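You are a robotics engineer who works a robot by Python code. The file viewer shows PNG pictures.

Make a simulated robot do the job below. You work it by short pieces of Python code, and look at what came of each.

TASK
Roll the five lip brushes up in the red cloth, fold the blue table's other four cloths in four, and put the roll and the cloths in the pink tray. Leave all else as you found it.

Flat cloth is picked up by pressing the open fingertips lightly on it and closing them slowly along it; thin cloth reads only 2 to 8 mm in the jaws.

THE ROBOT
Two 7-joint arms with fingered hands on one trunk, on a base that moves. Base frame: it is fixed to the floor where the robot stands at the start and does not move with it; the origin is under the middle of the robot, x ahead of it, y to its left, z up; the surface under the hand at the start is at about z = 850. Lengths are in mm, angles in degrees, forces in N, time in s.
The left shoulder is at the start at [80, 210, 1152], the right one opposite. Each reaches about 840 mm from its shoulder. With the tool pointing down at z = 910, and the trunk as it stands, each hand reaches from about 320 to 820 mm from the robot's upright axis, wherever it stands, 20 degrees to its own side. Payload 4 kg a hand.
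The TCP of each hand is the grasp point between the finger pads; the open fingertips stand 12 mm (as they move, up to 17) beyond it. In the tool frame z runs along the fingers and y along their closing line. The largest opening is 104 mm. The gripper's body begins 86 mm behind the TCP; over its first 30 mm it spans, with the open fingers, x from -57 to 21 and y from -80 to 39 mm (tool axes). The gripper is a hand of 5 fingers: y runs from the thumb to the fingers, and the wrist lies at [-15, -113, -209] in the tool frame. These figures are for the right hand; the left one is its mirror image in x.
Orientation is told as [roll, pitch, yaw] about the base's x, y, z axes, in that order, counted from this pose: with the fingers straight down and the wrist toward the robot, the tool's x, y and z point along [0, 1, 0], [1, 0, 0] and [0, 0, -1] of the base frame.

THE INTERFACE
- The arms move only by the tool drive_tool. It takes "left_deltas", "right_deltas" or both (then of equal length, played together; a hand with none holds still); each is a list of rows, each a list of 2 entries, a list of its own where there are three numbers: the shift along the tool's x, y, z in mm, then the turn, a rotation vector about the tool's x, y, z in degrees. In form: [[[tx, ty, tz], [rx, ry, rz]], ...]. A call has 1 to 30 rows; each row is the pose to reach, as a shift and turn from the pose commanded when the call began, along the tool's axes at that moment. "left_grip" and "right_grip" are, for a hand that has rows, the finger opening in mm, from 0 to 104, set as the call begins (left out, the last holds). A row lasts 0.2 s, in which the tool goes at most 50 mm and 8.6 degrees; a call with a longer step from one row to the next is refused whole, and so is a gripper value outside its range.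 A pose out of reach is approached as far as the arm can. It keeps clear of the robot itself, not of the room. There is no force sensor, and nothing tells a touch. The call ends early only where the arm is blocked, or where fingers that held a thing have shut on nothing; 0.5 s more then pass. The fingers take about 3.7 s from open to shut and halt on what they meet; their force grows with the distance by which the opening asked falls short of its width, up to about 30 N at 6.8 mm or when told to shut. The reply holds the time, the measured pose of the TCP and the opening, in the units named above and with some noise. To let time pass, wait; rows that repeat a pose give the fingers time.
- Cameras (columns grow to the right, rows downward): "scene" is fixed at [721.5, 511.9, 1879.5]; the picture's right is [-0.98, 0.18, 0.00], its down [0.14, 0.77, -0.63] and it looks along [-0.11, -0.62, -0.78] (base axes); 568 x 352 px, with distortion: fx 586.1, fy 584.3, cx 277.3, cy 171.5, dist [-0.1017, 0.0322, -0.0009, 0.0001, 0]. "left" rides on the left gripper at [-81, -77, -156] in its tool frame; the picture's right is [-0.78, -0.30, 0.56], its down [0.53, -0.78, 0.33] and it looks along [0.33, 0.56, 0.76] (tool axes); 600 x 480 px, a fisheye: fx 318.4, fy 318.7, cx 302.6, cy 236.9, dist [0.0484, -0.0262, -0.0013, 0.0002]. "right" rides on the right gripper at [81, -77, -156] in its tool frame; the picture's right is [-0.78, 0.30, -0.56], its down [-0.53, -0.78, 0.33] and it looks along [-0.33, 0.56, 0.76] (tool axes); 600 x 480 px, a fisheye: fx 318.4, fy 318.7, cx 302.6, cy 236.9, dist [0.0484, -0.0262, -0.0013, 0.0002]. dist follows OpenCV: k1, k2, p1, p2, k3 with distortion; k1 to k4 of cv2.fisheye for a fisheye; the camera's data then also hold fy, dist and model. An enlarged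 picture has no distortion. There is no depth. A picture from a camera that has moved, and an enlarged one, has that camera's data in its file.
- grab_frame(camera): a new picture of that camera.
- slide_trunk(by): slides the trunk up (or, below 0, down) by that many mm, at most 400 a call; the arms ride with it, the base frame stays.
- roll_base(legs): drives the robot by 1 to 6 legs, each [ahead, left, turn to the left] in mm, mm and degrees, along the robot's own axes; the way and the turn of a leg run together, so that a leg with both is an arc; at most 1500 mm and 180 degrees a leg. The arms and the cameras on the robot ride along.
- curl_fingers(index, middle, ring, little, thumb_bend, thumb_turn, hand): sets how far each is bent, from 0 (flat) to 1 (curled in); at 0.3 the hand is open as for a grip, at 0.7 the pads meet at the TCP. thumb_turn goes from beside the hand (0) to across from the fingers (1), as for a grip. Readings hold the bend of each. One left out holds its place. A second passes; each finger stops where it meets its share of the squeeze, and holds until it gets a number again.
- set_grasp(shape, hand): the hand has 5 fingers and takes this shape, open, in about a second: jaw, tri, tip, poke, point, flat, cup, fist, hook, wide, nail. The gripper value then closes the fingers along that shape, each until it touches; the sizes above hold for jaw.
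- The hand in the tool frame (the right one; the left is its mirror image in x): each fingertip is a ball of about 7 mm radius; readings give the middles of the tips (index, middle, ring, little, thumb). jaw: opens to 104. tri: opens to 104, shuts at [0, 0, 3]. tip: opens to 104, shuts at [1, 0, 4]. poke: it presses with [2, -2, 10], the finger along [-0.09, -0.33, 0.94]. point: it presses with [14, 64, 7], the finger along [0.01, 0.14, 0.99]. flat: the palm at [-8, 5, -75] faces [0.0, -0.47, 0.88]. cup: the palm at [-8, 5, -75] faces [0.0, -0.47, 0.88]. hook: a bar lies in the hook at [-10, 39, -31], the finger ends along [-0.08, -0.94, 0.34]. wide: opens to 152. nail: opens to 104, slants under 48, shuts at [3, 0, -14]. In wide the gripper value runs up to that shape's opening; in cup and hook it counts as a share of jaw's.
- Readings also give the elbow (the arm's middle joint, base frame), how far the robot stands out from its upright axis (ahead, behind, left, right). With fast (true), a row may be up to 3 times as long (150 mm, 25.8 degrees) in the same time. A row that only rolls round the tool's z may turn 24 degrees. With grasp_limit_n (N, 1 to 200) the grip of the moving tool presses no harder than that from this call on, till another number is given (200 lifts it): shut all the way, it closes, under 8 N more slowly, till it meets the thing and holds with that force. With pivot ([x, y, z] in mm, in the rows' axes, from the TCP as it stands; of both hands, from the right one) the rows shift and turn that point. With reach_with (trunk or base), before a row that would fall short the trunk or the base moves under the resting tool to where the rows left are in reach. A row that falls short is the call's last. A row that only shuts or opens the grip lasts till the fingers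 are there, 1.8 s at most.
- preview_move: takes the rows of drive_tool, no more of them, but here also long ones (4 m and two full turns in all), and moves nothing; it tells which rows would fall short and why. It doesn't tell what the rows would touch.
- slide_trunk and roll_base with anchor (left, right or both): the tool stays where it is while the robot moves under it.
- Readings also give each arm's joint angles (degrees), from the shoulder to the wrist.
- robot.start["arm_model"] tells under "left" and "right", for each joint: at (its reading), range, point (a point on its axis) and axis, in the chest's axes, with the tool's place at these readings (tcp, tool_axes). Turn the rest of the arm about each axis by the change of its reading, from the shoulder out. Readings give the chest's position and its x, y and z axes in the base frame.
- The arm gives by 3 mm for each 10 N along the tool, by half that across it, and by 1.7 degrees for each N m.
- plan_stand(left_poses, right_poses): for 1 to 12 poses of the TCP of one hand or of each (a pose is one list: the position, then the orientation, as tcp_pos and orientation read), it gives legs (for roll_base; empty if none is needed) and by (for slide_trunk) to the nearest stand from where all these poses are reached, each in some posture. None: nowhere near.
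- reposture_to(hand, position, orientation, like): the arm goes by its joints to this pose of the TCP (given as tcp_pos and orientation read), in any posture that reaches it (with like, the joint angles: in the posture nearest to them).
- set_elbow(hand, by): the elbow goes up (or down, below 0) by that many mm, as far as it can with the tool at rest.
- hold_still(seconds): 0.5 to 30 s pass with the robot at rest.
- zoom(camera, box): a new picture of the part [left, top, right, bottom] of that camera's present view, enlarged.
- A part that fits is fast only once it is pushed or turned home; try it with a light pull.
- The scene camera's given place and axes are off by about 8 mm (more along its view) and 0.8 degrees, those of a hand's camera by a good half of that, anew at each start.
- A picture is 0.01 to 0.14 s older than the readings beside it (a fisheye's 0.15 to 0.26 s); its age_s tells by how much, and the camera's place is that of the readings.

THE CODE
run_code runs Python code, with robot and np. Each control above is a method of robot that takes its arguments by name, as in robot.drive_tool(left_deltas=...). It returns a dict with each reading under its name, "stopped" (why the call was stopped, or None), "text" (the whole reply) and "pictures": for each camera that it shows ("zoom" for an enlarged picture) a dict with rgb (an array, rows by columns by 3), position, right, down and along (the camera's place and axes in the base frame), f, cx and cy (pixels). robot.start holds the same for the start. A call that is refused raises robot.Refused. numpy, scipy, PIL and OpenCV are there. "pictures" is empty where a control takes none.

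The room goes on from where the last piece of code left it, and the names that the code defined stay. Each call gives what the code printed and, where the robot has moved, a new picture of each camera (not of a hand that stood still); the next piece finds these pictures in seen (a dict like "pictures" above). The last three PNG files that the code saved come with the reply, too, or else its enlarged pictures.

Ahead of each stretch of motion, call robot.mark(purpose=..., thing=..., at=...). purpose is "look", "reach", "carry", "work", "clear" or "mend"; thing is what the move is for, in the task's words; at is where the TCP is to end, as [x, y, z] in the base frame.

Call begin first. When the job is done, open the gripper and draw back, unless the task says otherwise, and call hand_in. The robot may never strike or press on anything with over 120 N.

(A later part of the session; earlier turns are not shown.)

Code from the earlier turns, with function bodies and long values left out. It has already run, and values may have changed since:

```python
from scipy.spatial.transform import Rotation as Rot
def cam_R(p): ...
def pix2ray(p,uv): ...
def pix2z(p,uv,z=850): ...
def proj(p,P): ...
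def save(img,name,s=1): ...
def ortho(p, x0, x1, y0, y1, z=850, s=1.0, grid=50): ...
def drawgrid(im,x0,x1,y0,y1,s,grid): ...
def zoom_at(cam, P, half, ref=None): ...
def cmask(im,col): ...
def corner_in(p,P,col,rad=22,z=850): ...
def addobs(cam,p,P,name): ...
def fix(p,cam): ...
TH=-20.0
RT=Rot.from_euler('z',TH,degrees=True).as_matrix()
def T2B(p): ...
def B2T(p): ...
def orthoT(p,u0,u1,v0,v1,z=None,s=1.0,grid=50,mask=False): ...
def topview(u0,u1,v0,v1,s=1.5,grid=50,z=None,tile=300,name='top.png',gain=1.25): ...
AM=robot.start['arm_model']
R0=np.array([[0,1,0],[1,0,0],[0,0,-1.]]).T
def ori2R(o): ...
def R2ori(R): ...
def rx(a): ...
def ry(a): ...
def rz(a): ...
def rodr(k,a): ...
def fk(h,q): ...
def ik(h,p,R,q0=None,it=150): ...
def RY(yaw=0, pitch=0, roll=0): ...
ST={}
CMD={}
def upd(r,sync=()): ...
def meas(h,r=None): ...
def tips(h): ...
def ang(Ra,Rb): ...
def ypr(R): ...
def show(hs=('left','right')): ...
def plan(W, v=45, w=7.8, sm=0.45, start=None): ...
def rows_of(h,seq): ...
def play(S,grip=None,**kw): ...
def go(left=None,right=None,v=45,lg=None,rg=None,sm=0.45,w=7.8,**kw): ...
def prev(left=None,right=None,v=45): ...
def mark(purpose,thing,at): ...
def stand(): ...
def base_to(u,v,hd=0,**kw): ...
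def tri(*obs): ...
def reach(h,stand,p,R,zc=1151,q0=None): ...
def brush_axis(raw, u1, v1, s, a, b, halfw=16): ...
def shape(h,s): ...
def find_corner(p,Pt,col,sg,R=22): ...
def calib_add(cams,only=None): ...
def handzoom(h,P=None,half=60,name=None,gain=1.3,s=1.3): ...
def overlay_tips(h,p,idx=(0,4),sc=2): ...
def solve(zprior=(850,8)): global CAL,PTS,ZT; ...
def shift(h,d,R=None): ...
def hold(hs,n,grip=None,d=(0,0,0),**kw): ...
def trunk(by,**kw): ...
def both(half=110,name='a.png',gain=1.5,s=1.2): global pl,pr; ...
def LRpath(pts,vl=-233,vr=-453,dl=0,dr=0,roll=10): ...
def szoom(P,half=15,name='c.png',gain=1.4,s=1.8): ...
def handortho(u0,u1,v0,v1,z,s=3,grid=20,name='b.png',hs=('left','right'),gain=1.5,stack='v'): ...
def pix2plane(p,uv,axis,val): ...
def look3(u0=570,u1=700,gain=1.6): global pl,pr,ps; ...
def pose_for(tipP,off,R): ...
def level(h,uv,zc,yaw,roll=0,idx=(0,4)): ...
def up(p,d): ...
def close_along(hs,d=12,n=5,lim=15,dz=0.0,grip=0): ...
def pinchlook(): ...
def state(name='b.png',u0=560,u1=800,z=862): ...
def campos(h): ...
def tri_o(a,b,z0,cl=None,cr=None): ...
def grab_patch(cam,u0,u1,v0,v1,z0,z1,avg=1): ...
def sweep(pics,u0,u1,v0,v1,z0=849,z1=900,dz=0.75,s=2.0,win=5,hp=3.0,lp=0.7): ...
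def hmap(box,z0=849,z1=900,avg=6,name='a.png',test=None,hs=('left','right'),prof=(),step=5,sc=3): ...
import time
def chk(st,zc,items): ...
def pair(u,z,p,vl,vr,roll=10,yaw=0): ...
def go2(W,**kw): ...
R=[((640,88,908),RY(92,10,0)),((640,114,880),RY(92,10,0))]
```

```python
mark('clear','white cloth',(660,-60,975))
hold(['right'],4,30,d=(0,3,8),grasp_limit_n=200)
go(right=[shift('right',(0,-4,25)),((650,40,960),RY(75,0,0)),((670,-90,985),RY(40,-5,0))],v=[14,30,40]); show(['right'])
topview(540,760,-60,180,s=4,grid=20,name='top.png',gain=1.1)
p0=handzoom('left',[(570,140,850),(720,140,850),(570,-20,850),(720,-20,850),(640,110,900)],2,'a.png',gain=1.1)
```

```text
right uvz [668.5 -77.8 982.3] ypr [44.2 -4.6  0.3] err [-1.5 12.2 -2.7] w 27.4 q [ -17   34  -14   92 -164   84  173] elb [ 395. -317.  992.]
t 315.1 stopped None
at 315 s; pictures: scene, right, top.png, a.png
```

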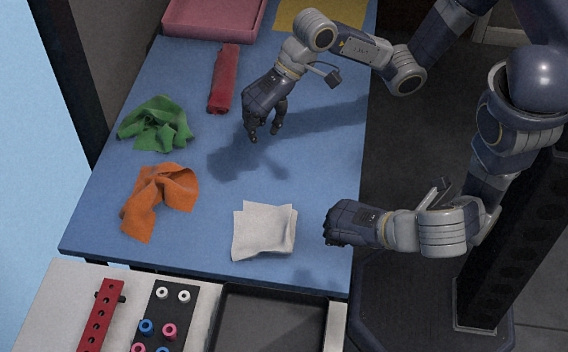

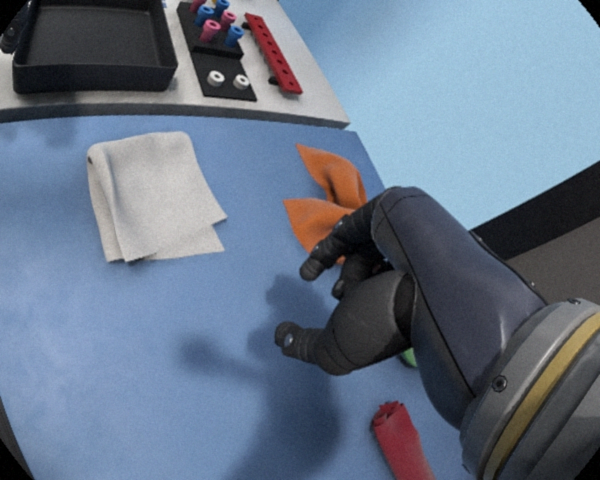

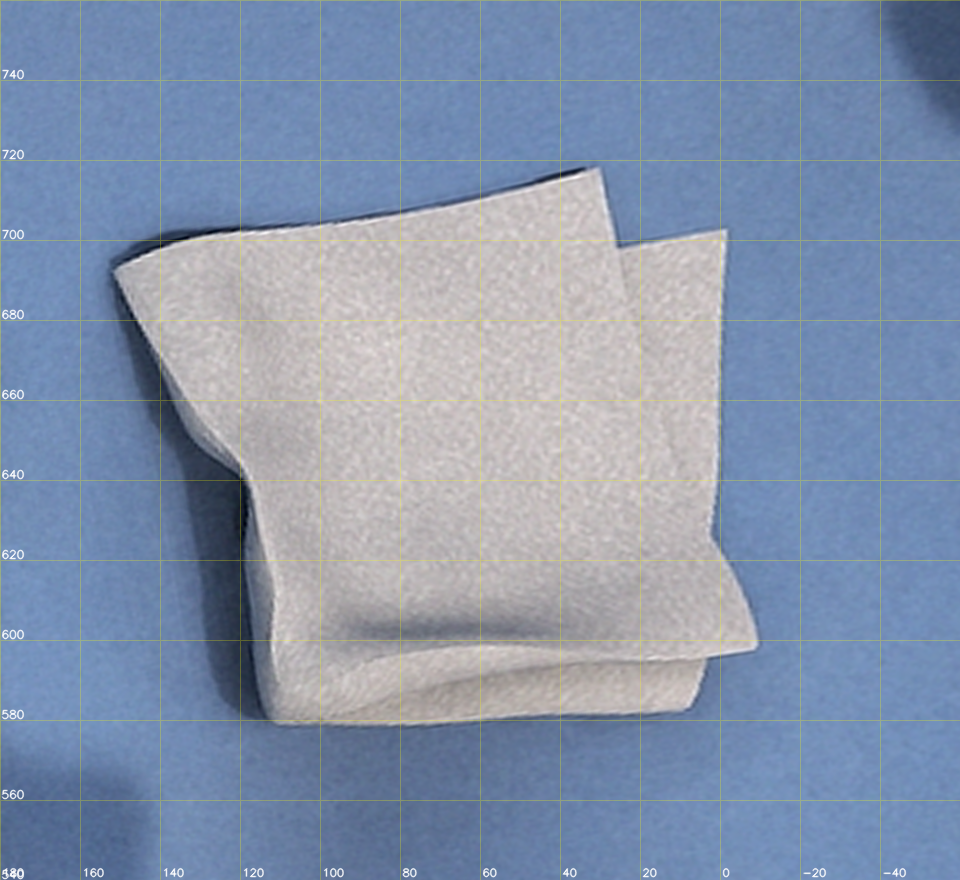

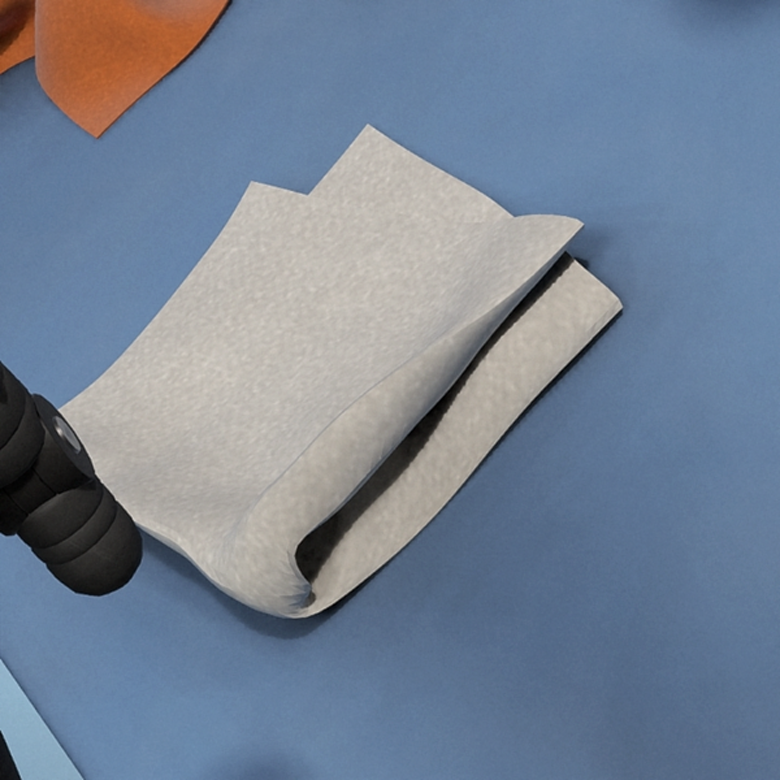

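```python
topview(780,990,-110,170,s=4,grid=20,name='top.png',gain=1.2)
p0=handzoom('right',[(800,150,850),(960,150,850),(800,-80,850),(960,-80,900)],2,'a.png',gain=1.3)
p0=handzoom('left',[(800,150,850),(960,150,850),(800,-80,850),(960,-80,900)],2,'b.png',gain=1.3)
```

```text
at 315 s; pictures: top.png, a.png, b.png
```

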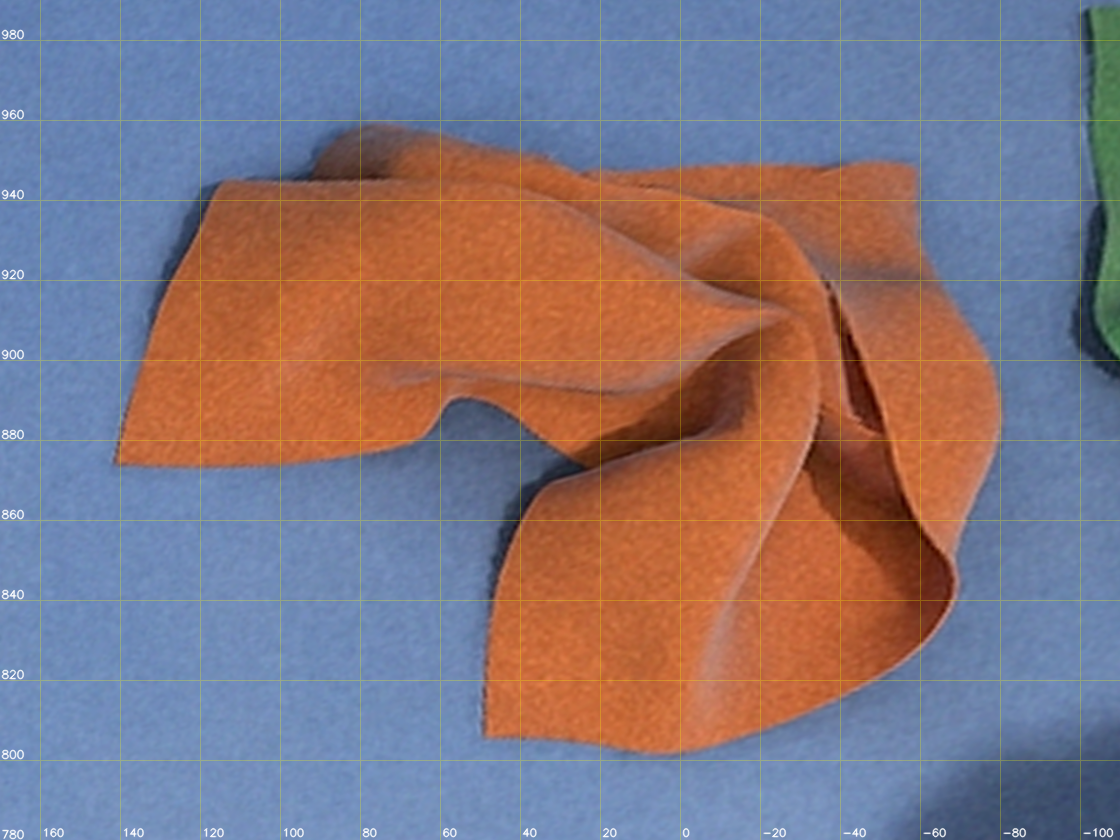

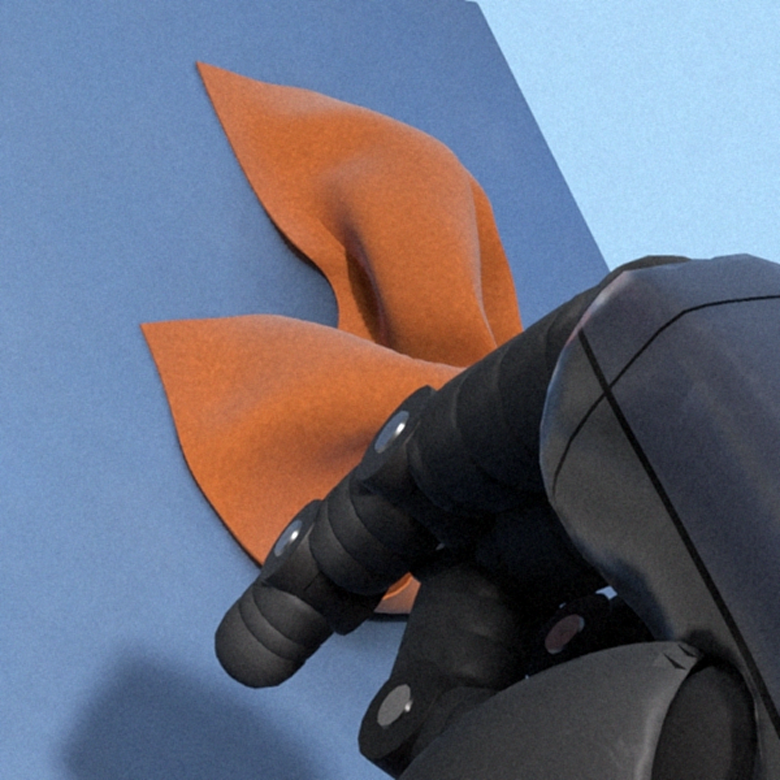

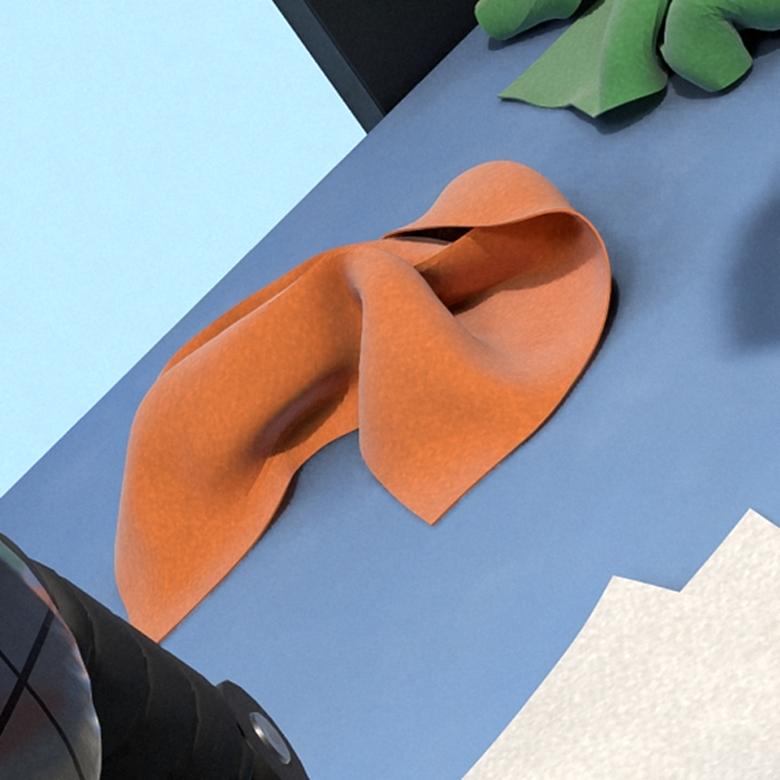

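```python
szoom([(800,60,850),(960,60,850),(800,-70,850),(960,-60,900)],5,'a.png',gain=1.3,s=2.2)
szoom([(840,-90,850),(1040,-90,850),(840,-290,850),(1040,-280,900)],5,'b.png',gain=1.4,s=2.2)
topview(820,1060,-320,-70,s=4,grid=20,name='top.png',gain=1.4)
```

```text
at 315 s; pictures: a.png, b.png, top.png
```

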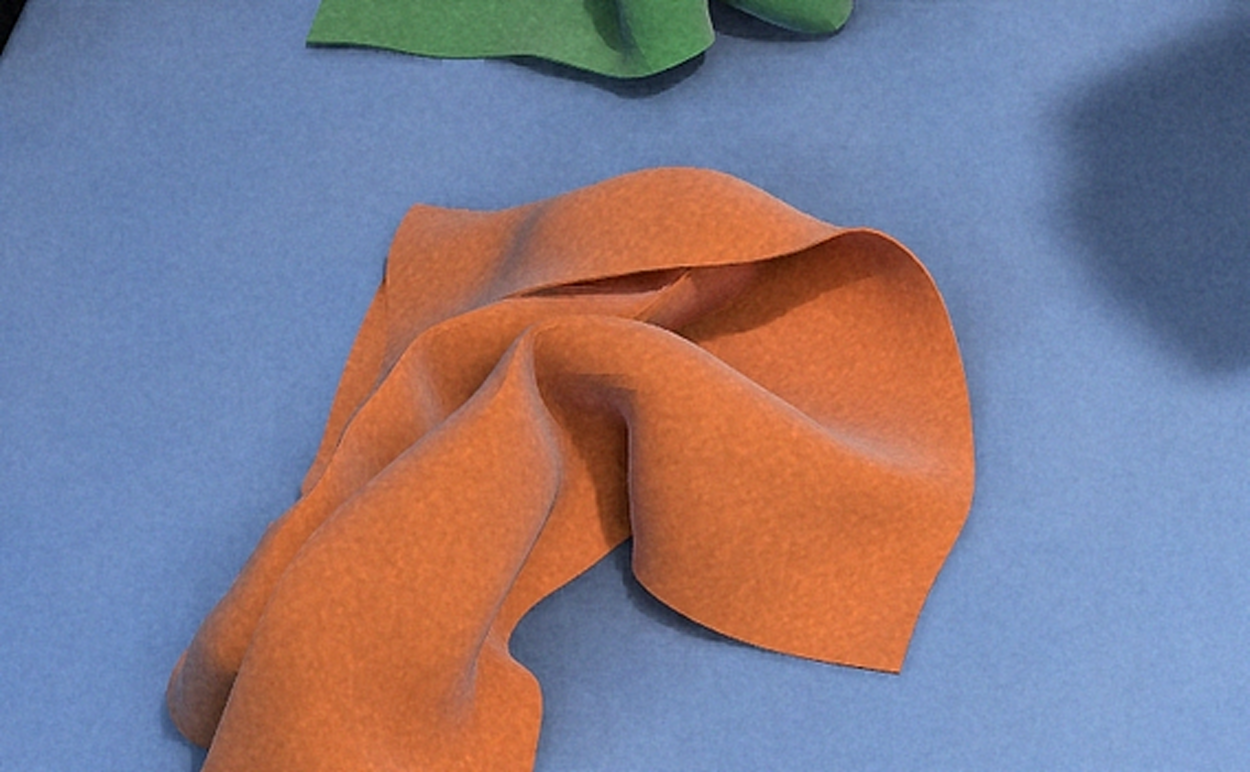

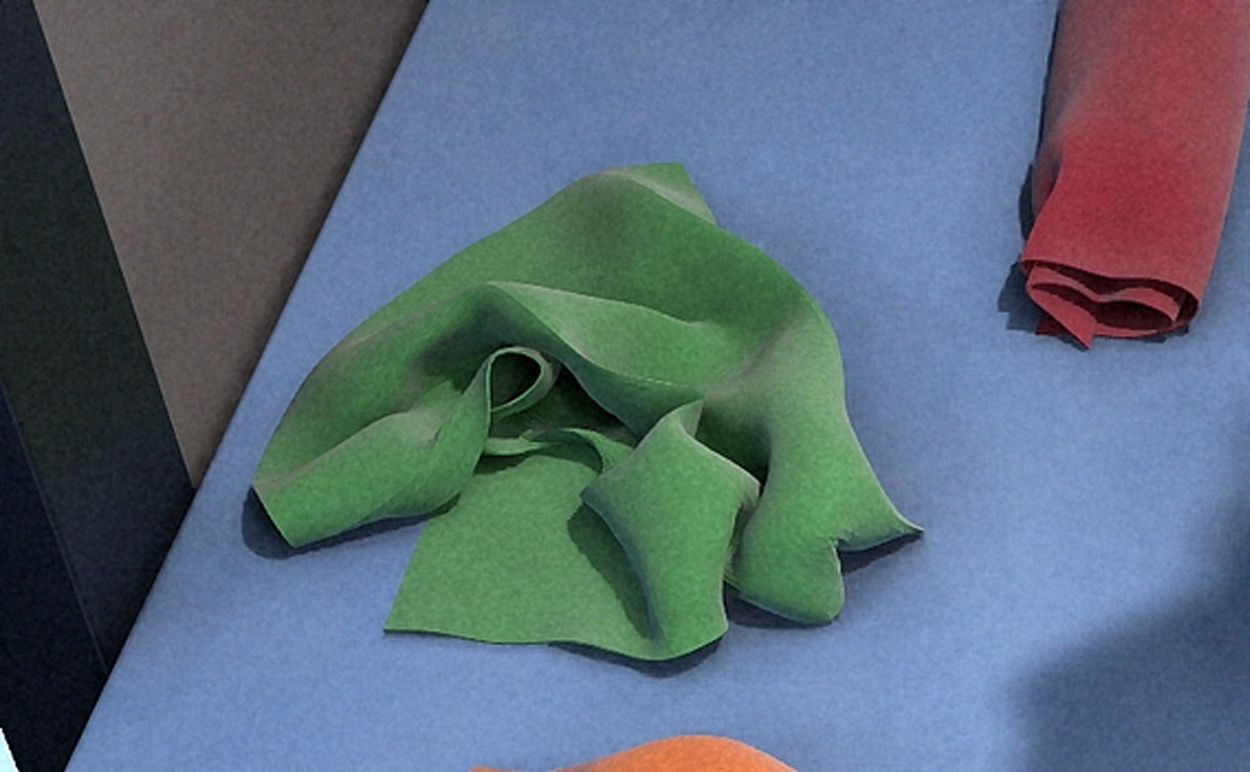

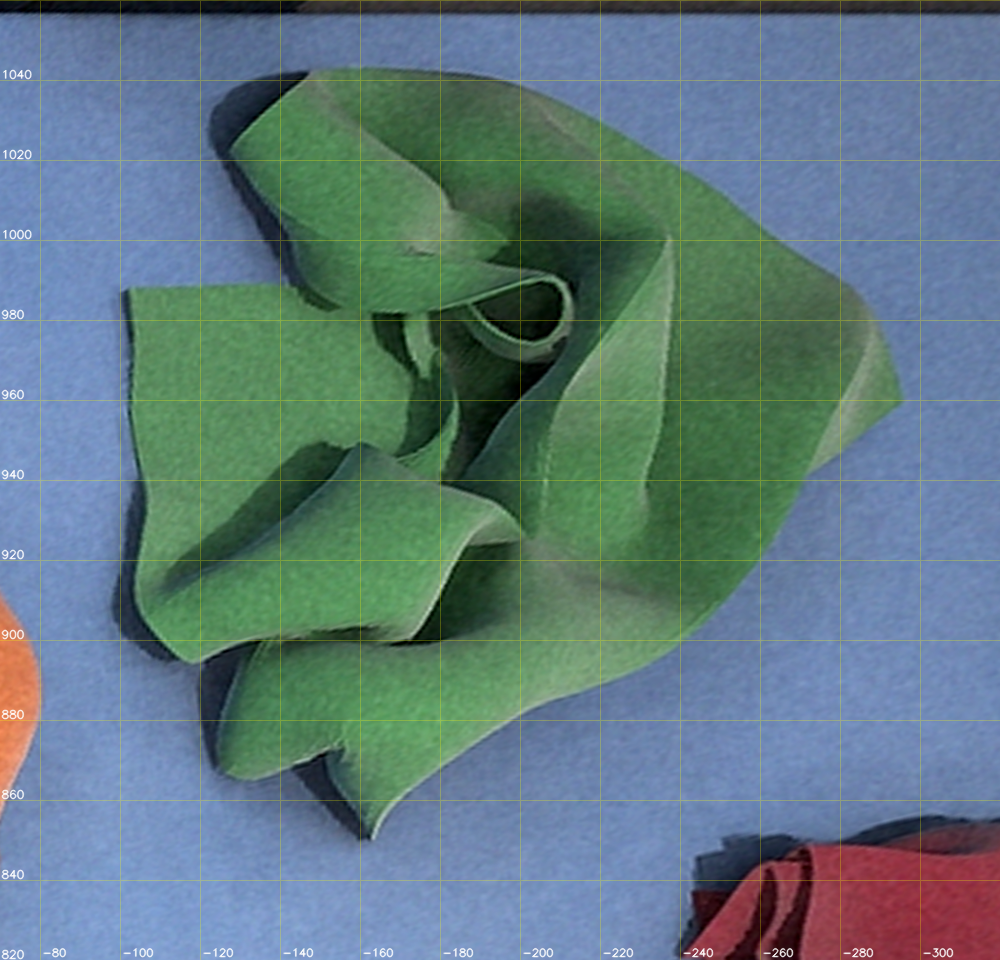

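```python
rng=np.random.default_rng(0)
def family(h,st,p,R,zc=1252,n=14):
    m=AM[h]; lo,hi=m['rg'][:,0],m['rg'][:,1]; out=[]; sg=1 if h=='right' else -1
    for k in range(n):
        q0=np.array([sg*rng.uniform(-30,60),rng.uniform(0,100),-sg*rng.uniform(20,130),rng.uniform(50,120),sg*rng.uniform(-40,80),rng.uniform(-90,-30),sg*rng.uniform(-60,100)])
        Rb=rz(st[2]); o=np.array([st[0],st[1],zc])+Rb@[4,0,0]
        q,e,pts=ik(h,Rb.T@(np.array(p,float)-o),Rb.T@R,q0,it=45)
        if e<1.5: out.append((round(float(np.minimum(q-lo,hi-q).min())),np.round(q).astype(int).tolist(),np.round(pts[3]@Rb.T+o).astype(int).tolist()))
    out.sort(key=lambda t:t[2][2]); return out
def fam(h,st,p,ypr,zc=1252):
    o=family(h,st,p,RY(*ypr),zc); print(h,p,ypr,len(o))
    if o:
        b=max(o,key=lambda t:t[0]-(50 if t[1][5]>-15 else 0))
        for t in (o[0],b,o[-1]): print('    ',t)
st=(170,-250,0)
t0=time.time()
fam('right',st,(685,-250,860),(90,0,8)); fam('left',st,(595,-250,860),(-90,0,8))
fam('right',st,(672,-282,860),(45,0,25)); fam('left',st,(608,-218,860),(45,0,-25))
fam('right',st,(560,-330,876),(-45,-30,10)); fam('left',st,(715,-175,876),(-45,-30,-10))
fam('right',st,(600,-295,876),(0,-30,25)); fam('left',st,(600,-205,876),(0,-30,-25))
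print(time.time()-t0)
```

```text
right (685, -250, 860) (90, 0, 8) 13
     (30, [4, 46, -33, 52, 60, -85, -66], [454, -481, 1031])
     (49, [17, 69, -95, 52, 115, -60, -65], [515, -558, 1146])
     (2, [5, 90, -145, 52, 2, 47, 89], [550, -493, 1270])
left (595, -250, 860) (-90, 0, 8) 10
     (21, [-50, 20, 42, 92, 22, -94, -80], [300, -114, 965])
     (30, [-63, 77, 117, 92, -41, -83, -138], [369, -309, 1195])
     (30, [-63, 77, 117, 92, -41, -83, -138], [369, -309, 1195])
right (672, -282, 860) (45, 0, 25) 14
     (39, [17, 30, -32, 72, 54, -76, -25], [379, -509, 985])
     (62, [38, 51, -83, 72, 85, -53, -16], [424, -615, 1062])
     (2, [19, 92, -145, 72, 22, 23, 106], [532, -565, 1280])
left (608, -218, 860) (45, 0, -25) 14
     (24, [-83, 3, 41, 102, -38, -79, 94], [239, -39, 951])
     (45, [60, -15, -92, 102, -46, -70, 84], [198, -95, 962])
     (13, [-87, 84, 134, 102, -25, -8, -14], [253, -338, 1235])
right (560, -330, 876) (-45, -30, 10) 12
     (14, [61, 4, -125, 96, -65, -101, 99], [253, -493, 954])
     (39, [38, -27, -73, 96, -93, -71, 94], [130, -387, 987])
     (39, [38, -27, -73, 96, -93, -71, 94], [130, -387, 987])
left (715, -175, 876) (-45, -30, -10) 13
     (46, [-14, 17, 26, 78, 57, -69, -68], [319, -63, 960])
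     (46, [-14, 17, 26, 78, 57, -69, -68], [319, -63, 960])
     (23, [-36, 68, 120, 78, -9, -92, -116], [471, -216, 1149])
right (600, -295, 876) (0, -30, 25) 12
     (39, [-7, -23, -9, 108, 15, -15, 3], [121, -478, 983])
     (39, [-7, -23, -9, 108, 15, -15, 3], [121, -478, 983])
     (7, [73, 43, -140, 108, -52, -44, 117], [303, -670, 1045])
left (600, -205, 876) (0, -30, -25) 14
     (40, [-35, -22, 8, 107, -19, -16, 46], [143, 35, 981])
     (40, [-35, -22, 8, 107, -19, -16, 46], [143, 35, 981])
     (3, [-85, 64, 144, 107, 43, -66, -97], [264, -314, 1135])
0.5120398998260498
at 315 s; pictures: none, as the robot has not moved
```

```python
def ori(R):
    M=rz(TH)@R@R0.T if False else None
print(TH)
```

```text
-20.0
at 315 s; pictures: none, as the robot has not moved
```

```python
def R2ori(Rt):
    Rb=RT@Rt; e=Rot.from_matrix(Rb@ori2R([0,0,0]).T).as_euler('xyz',degrees=True)
    assert ang(ori2R(e),Rb)<0.05
    return [round(float(x),2) for x in e]
def repost(h,p,R,like):
    r=robot.reposture_to(hand=h,position=[round(float(x),1) for x in T2B(p)],orientation=R2ori(R),like=[float(x) for x in like]); upd(r); CMD[h]=(np.array(p,float),R); return r
fam('right',(170,-151,0),(755,-8,960),(10,-2,3))
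fam('right',(235,-110,0),(829,36,859),(0,0,3)); fam('left',(235,-110,0),(897,126,859),(0,0,-5))
print(R2ori(RY(10,-2,3)))
```

```text
right (755, -8, 960) (10, -2, 3) 14
     (41, [-18, 57, -44, 59, 11, -74, 47], [488, -298, 1076])
     (49, [-8, 75, -84, 59, 40, -66, 66], [541, -338, 1173])
     (47, [-8, 77, -88, 59, 43, -64, 68], [545, -339, 1185])
right (829, 36, 859) (0, 0, 3) 14
     (39, [-33, 50, -17, 41, -13, -63, 52], [505, -203, 1047])
     (39, [-33, 50, -17, 41, -13, -63, 52], [505, -203, 1047])
     (39, [-18, 69, -91, 41, 40, -57, 77], [591, -252, 1146])
left (897, 126, 859) (0, 0, -5) 14
     (53, [3, 39, 8, 58, 6, -62, -10], [493, 107, 1008])
     (56, [-21, 52, 63, 58, -21, -59, -34], [526, 4, 1059])
     (2, [-10, 92, 145, 58, 106, 27, 105], [610, 37, 1279])
[3.0, -2.0, -10.0]
at 315 s; pictures: none, as the robot has not moved
```

```python
mark('reach','orange cloth',(822,34,950))
r=repost('right',(757,-7,955),RY(5,-1,3),[-14,58,-50,60,18,-72,48]); print(r['stopped']); show(['right'])
base_to(232,-110,0); show()
handortho(780,920,-40,170,853,s=4,grid=20,name='b.png',hs=('right',),gain=1.2)
```

```text
None
right uvz [756.7  -7.2 955.6] ypr [ 5.  -1.1  2.8] err [-0.3 -0.2  0.6] w 27.4 q [-18  60 -48  56  12 -76  54] elb [ 493. -295. 1088.]
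t 319.6 stopped None
stand (np.float64(230.0), np.float64(-107.1), 0.0) None
left uvz [547.9 181.2 984.9] ypr [-20.  -13.8  -5.2] err [0. 0. 0.] w 31.5 q [ -64    2  124  132   54 -112  -49] elb [304.  76. 951.]
right uvz [819.6  35.4 955.8] ypr [ 5.  -1.   2.9] err [0. 0. 0.] w 27.4 q [-18  60 -48  56  13 -76  54] elb [ 555. -253. 1088.]
t 321.2 stopped None
at 321 s; pictures: scene, right, left, b.png
```

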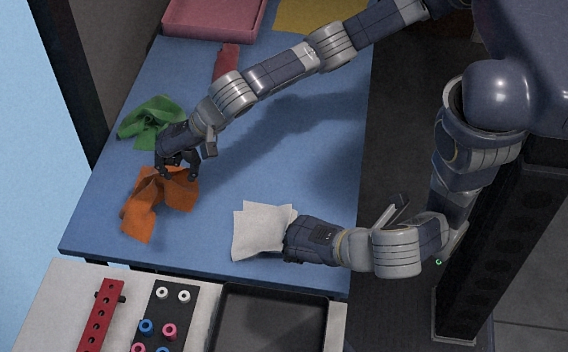

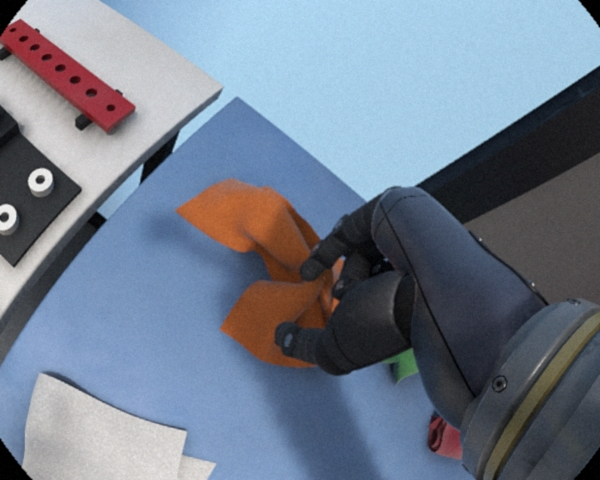

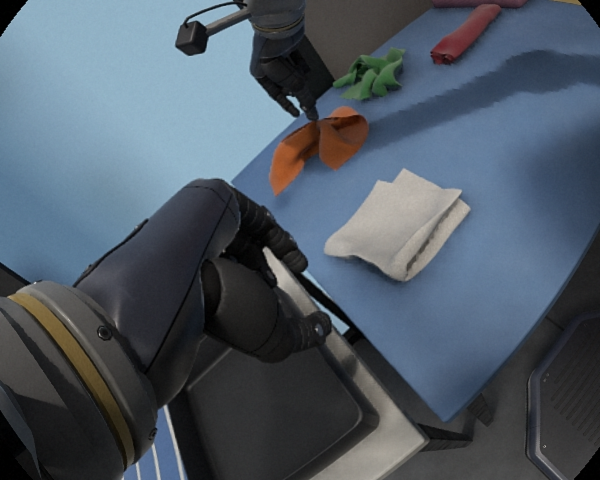

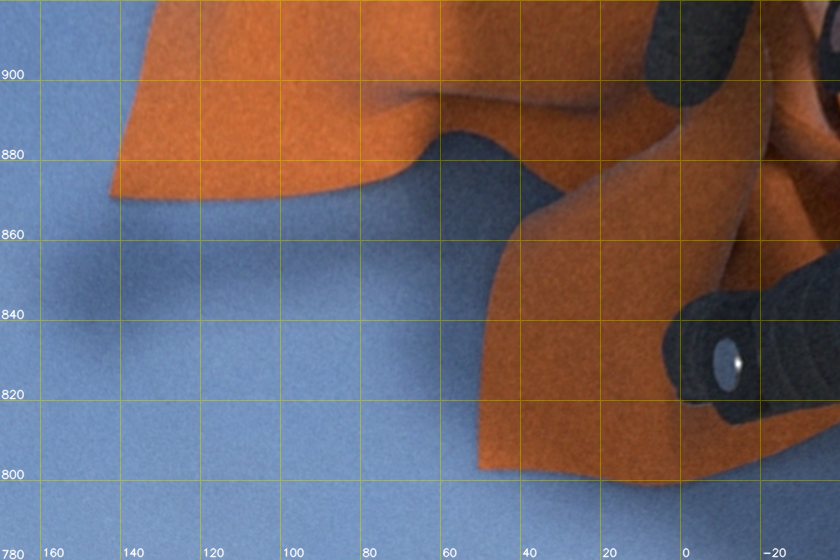

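```python
b=(np.array([833,37,858.9]),RY(1,-0.5,3))
mark('reach','corner of the orange cloth',b[0])
L=[((640,205,990),RY(-12,-8,-8)),((690,215,990),RY(-8,-5,-10)),((700,217,990),RY(-8,-5,-10))]
go(L,[up(b,35),up(b,8),b],v=[34,14,4],grasp_limit_n=5); show(); print(tips('right')[[0,4]].round(1))
close_along(['right'],d=13,n=5,lim=10,dz=0.3); show(['right']); print(tips('right')[[0,4]].round(1))
handzoom('right',[(810,60,850),(880,60,850),(810,10,850),(880,10,880)],5,'a.png',gain=1.3)
handzoom('left',[(810,60,850),(880,60,850),(810,10,850),(880,10,880)],5,'b.png',gain=1.3)
```

```text
left uvz [699.2 216.4 990.2] ypr [-8.  -4.9 -9.9] err [-0.8 -0.6  0.2] w 31.5 q [-96 -46 112 106  60 -75   0] elb [ 315.  315. 1037.]
right uvz [833.4  37.4 862.6] ypr [ 1.  -0.7  3.1] err [0.4 0.4 3.7] w 29.8 q [-23  57 -49  40   9 -62  61] elb [ 540. -236. 1074.]
t 324.2 stopped None
[[856.3  38.3 858.9]
 [811.   37.6 859.3]]
right uvz [846.4  38.2 863.2] ypr [ 1.  -0.6  3.2] err [0.4 1.  4. ] w 0.0 q [-24  59 -48  35  10 -59  59] elb [ 544. -229. 1083.]
t 325.9 stopped None
[[849.3  40.2 859.1]
 [835.6  38.2 860.7]]
at 326 s; pictures: scene, right, left, a.png, b.png
```

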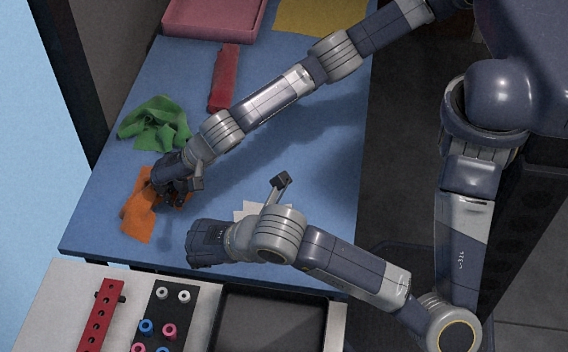

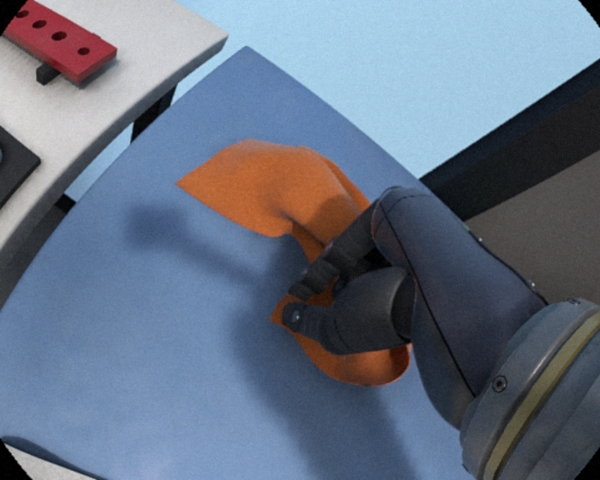

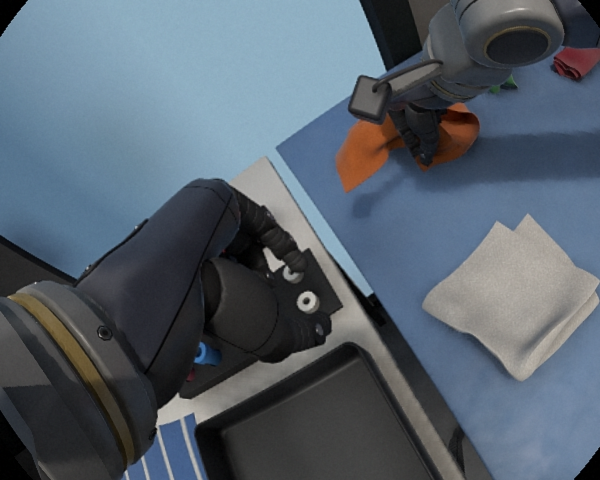

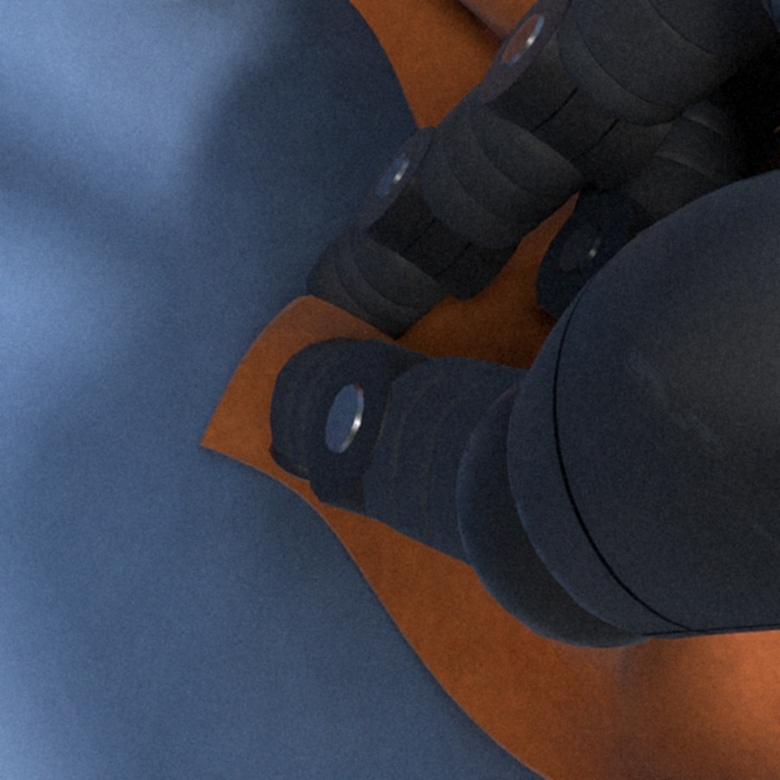

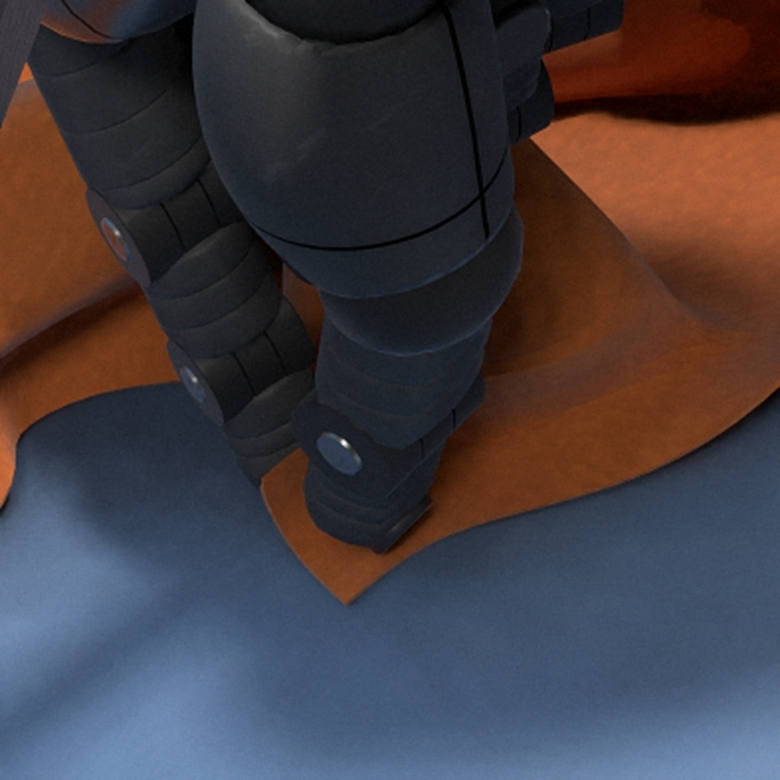

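```python
mark('work','spread the orange cloth',(840,-55,900))
R=[shift('right',(-3,-4,18)),((835,-10,898),RY(22,-2,4)),((838,-55,902),RY(45,-2,5))]
L=[((725,208,985),RY(-8,-5,-10)),((810,170,955),RY(-5,-2,-8)),((892,132,915),RY(-3,0,-6))]
prev(L,R)
go(L,R,v=[25,32,30]); show()
handortho(800,980,-80,180,853,s=2.6,grid=20,name='b.png',gain=1.2,stack='h')
```

```text
left hand would fall short: row 2, 3 (row 2: joint 1, 2 at its end (1 is at the shoulder); short by 54.0 mm and 3.0 degrees; another posture of the arm reaches the last pose; with reach_with the robot looks for a place from which the rows are in reach)
left fingertips at the last pose, as now bent (base frame): [[903.0, -191.0, 912.0], [884.0, -168.0, 961.0], [888.0, -151.0, 968.0], [892.0, -140.0, 973.0], [862.0, -173.0, 913.0]]
right fingertips at the last pose, as now bent (base frame): [[770.0, -335.0, 898.0], [769.0, -353.0, 947.0], [773.0, -369.0, 955.0], [777.0, -380.0, 960.0], [759.0, -343.0, 898.0]]
left uvz [762.6 190.4 972.2] ypr [-6.6 -3.6 -9.2] err [-129.4   58.4   57.2] w 31.5 q [-106  -66   94   96   64  -55   17] elb [ 368.  372. 1129.]
right uvz [837.3   1.9 891.3] ypr [15.9 -1.5  4. ] err [ -0.7  56.9 -10.7] w 0.0 q [-10  52 -49  55  17 -60  38] elb [ 539. -291. 1057.]
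t 328.0 stopped None
at 328 s; pictures: scene, right, left, b.png
```

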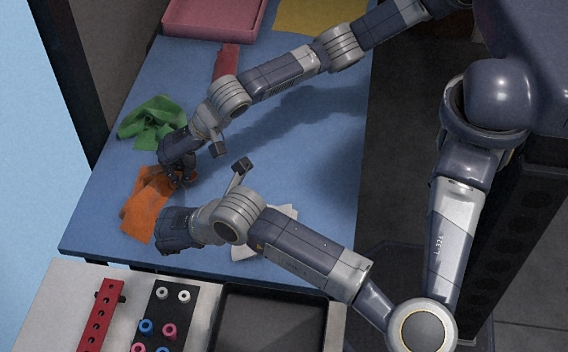

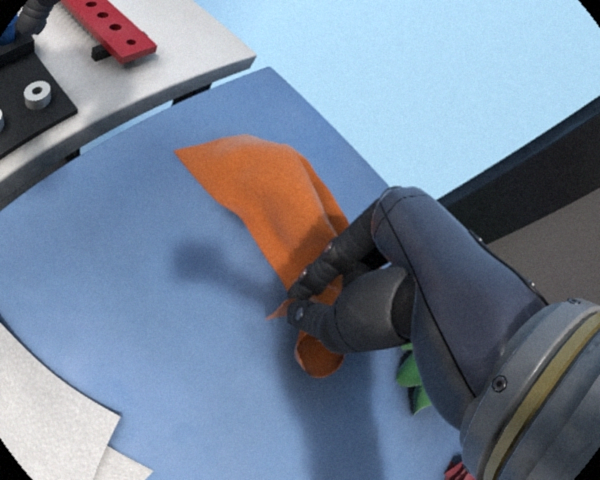

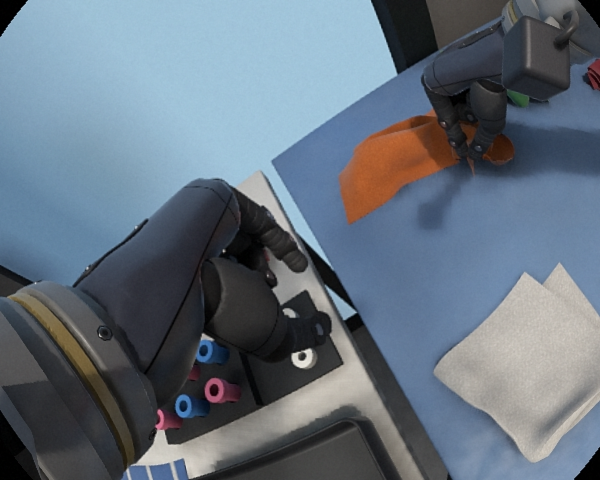

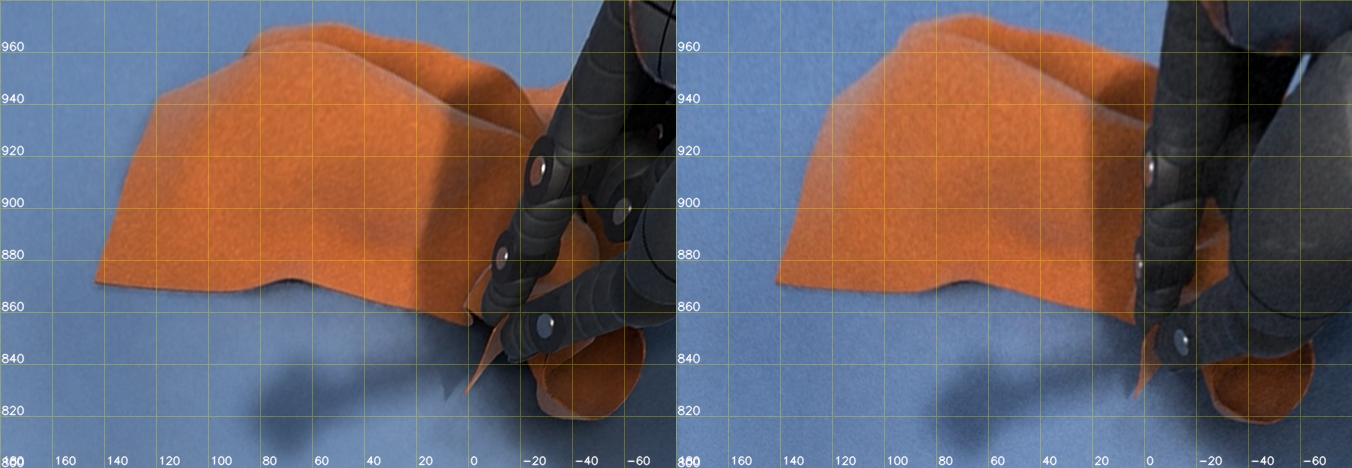

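```python
for h in ('left','right'): CMD[h]=meas(h)
def go(left=None,right=None,v=45,lg=None,rg=None,sm=0.45,w=7.8,check=True,**kw):
    W={h:x for h,x in (('left',left),('right',right)) if x is not None}
    g={h:x for h,x in (('left',lg),('right',rg)) if x is not None}
    S=plan(W,v,w=w,sm=sm)
    if check:
        n=len(next(iter(S.values()))); idx=sorted(set(np.linspace(0,n-1,min(n,30)).round().astype(int)))
        t=robot.preview_move(**{h+'_deltas':rows_of(h,[S[h][i] for i in idx]) for h in S})['text']
        if not t.startswith('every row'): print(t[:700]); raise RuntimeError('preview short')
    r=play(S,g,**kw)
    for h in S:
        if np.linalg.norm(meas(h)[0]-CMD[h][0])>9:
            print('FELL SHORT',h,r['text'][:400])
            for k in S: CMD[k]=meas(k)
            raise RuntimeError('short')
    return r
go(right=[((838,-55,902),RY(45,-2,5))],v=18); show(['right'])
fam('left',(230,-107,0),(890,132,975),(-5,0,-6))
```

```text
right uvz [838.8 -54.7 902.4] ypr [44.9 -2.2  4.9] err [0.8 0.3 0.4] w 0.0 q [  4  52 -48  57  48 -58 -11] elb [ 539. -347. 1057.]
t 329.6 stopped None
left (890, 132, 975) (-5, 0, -6) 14
     (35, [5, 48, 6, 67, 10, -80, -13], [522, 122, 1037])
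     (45, [-25, 79, 89, 67, -47, -67, -53], [571, -37, 1195])
     (42, [-25, 82, 93, 67, -50, -65, -55], [573, -38, 1210])
at 330 s; pictures: scene, right
```

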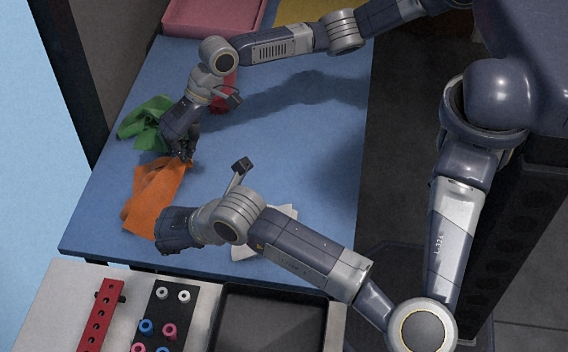

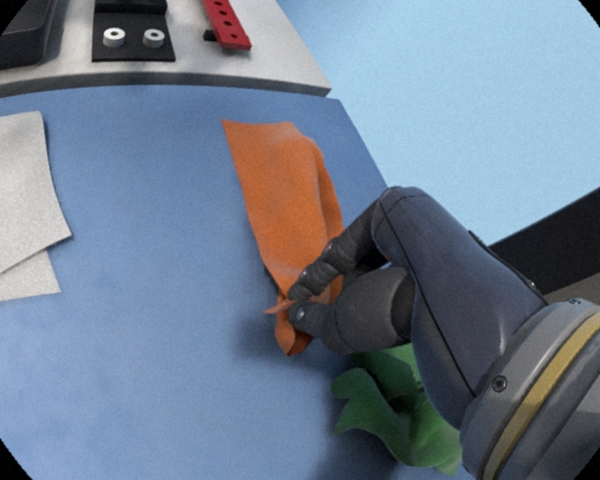

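```python
def jpath(h,q1,n=9):
    st=stand(); zc=ST['chest position'][2]; Rb=rz(st[2]); o=np.array([st[0],st[1],zc])+Rb@[4,0,0]
    q0=np.array(ST[h+'_joint angles'])
    for t in np.linspace(0,1,n):
        P,Rc,pts,axs=fk(h,q0+(np.array(q1)-q0)*t); print(round(t,2),'tcp',(Rb@P+o).round(0),'wrist',(Rb@pts[5]+o).round(0),'elb',(Rb@pts[3]+o).round(0))
q,e,pts=reach('left',(230,-107,0),(890,132,975),RY(-5,0,-6),1252,q0=[-8,53,32,67,-8,-78,-25]); print(q.round(0),e)
jpath('left',q)
topview(780,1000,-110,170,s=3,grid=20,name='top.png',gain=1.2)
```

```text
[ -9.  52.  34.  67.  -6. -81. -25.] 0.009264110620556586
0.0 tcp [762. 190. 975.] wrist [ 642.  253. 1171.] elb [ 370.  374. 1128.]
0.12 tcp [692. 231. 857.] wrist [ 604.  283. 1073.] elb [ 309.  341. 1064.]
0.25 tcp [623. 210. 766.] wrist [567. 270. 990.] elb [ 267.  282. 1011.]
0.38 tcp [585. 147. 712.] wrist [552. 226. 934.] elb [254. 208. 973.]
0.5 tcp [595.  71. 698.] wrist [569. 170. 914.] elb [273. 133. 953.]
0.62 tcp [649.  14. 722.] wrist [617. 125. 931.] elb [321.  72. 951.]
0.75 tcp [733.   0. 779.] wrist [681. 109. 985.] elb [390.  35. 968.]
0.88 tcp [822.  40. 864.] wrist [ 743.  128. 1071.] elb [ 467.   30. 1003.]
1.0 tcp [890. 132. 973.] wrist [ 780.  178. 1179.] elb [ 535.   58. 1054.]
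at 330 s; pictures: top.png
```

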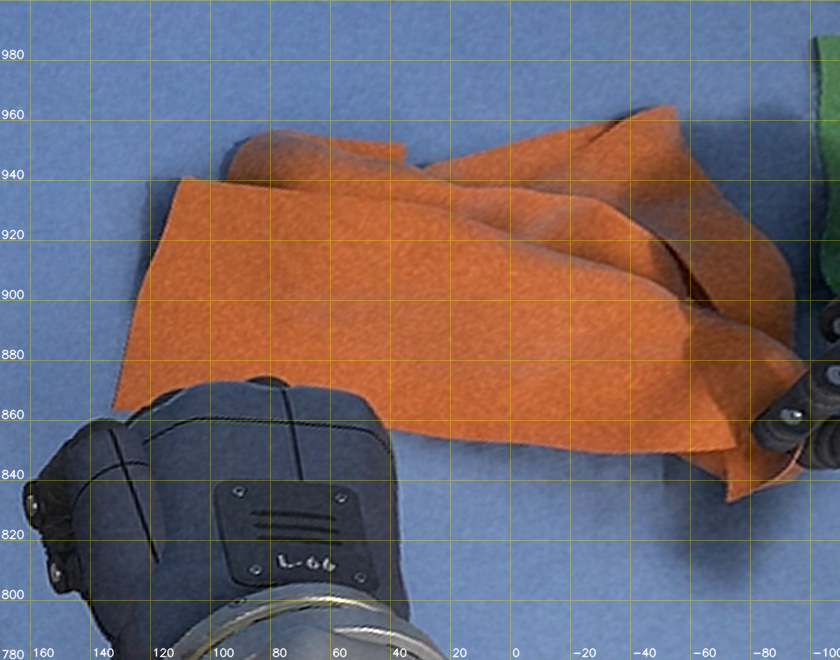

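```python
def tryp(left=None,right=None,v=45):
    W={h:x for h,x in (('left',left),('right',right)) if x is not None}
    S=plan(W,v); n=len(next(iter(S.values()))); idx=sorted(set(np.linspace(0,n-1,min(n,30)).round().astype(int)))
    t=robot.preview_move(**{h+'_deltas':rows_of(h,[S[h][i] for i in idx]) for h in S})['text']
    return n,t.split('\n')[0][:170]
end=((880,120,930),RY(-8,0,-6))
for via in ([((700,120,960),RY(-5,-5,-6))],[((650,120,950),RY(-5,-10,-6))],[((620,80,960),RY(-5,0,0))],[((600,130,940),RY(0,0,0))],[((660,130,940),RY(20,-10,0))],[((660,130,940),RY(-30,-10,0))],[((560,100,960),RY(0,0,0))],[((680,150,930),RY(0,-25,10))]):
    print(via[0][0],tryp(via+[end]))
```

```text
(700, 120, 960) (8, 'left hand would fall short: row 4, 5, 6, 7, 8 (row 4: joint 1 at its end (1 is at the shoulder); short by 24.0 mm and 1.0 degrees; another posture of the arm reaches the ')
(650, 120, 950) (10, 'left hand would fall short: row 6, 7, 8, 9, 10 (row 6: joint 1 at its end (1 is at the shoulder); short by 6.0 mm and 0.0 degrees; another posture of the arm reaches the ')
(620, 80, 960) (11, 'left hand would fall short: row 6, 7, 8, 9, 10, 11 (row 6: joint 1 at its end (1 is at the shoulder); short by 34.0 mm and 1.0 degrees; another posture of the arm reaches')
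(600, 130, 940) (12, 'left hand would fall short: row 8, 9, 10, 11, 12 (row 8: joint 1 at its end (1 is at the shoulder); short by 37.0 mm and 1.0 degrees; another posture of the arm reaches t')
(660, 130, 940) (10, 'left hand would fall short: row 6, 7, 8, 9, 10 (row 6: joint 1 at its end (1 is at the shoulder); short by 24.0 mm and 3.0 degrees; another posture of the arm reaches the')
(660, 130, 940) (9, 'left hand would fall short: row 6, 7, 8, 9 (row 6: joint 1 at its end (1 is at the shoulder); short by 28.0 mm and 3.0 degrees; another posture of the arm reaches the las')
(560, 100, 960) (13, 'left hand would fall short: row 9, 10, 11, 12, 13 (row 9: joint 1 at its end (1 is at the shoulder); short by 45.0 mm and 1.0 degrees; another posture of the arm reaches ')
(680, 150, 930) (10, 'left hand would fall short: row 7, 8, 9, 10 (row 7: joint 1 at its end (1 is at the shoulder); short by 17.0 mm and 3.0 degrees; another posture of the arm reaches the la')
at 330 s; pictures: scene
```

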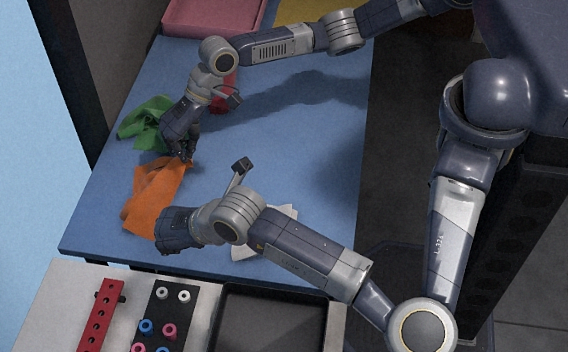

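```python
mark('mend','corner of the orange cloth',(882,120,995))
go(left=[((725,160,1015),RY(-7,-3,-8))],v=30)
q,e,pts=reach('left',(230,-107,0),(882,120,995),RY(-10,0,-6),1252,q0=[-10,58,38,67,-8,-78,-28]); print(q.round(0),e)
r=repost('left',(882,120,995),RY(-10,0,-6),q); print(r['stopped']); show()
handortho(820,980,0,180,853,s=3.5,grid=20,name='b.png',gain=1.2,stack='h')
```

```text
[-12.  55.  38.  69.  -8. -85. -31.] 0.011850605703286485
None
left uvz [882.8 119.2 995.6] ypr [-10.1  -0.1  -5.9] err [ 0.8 -0.8  0.6] w 31.5 q [-12  56  38  69  -8 -86 -31] elb [ 540.   41. 1068.]
right uvz [838.1 -55.5 902.4] ypr [44.8 -2.2  5. ] err [ 0.1 -0.5  0.4] w 0.0 q [  4  52 -48  58  48 -59 -10] elb [ 538. -347. 1057.]
t 335.7 stopped None
at 336 s; pictures: scene, left, b.png
```

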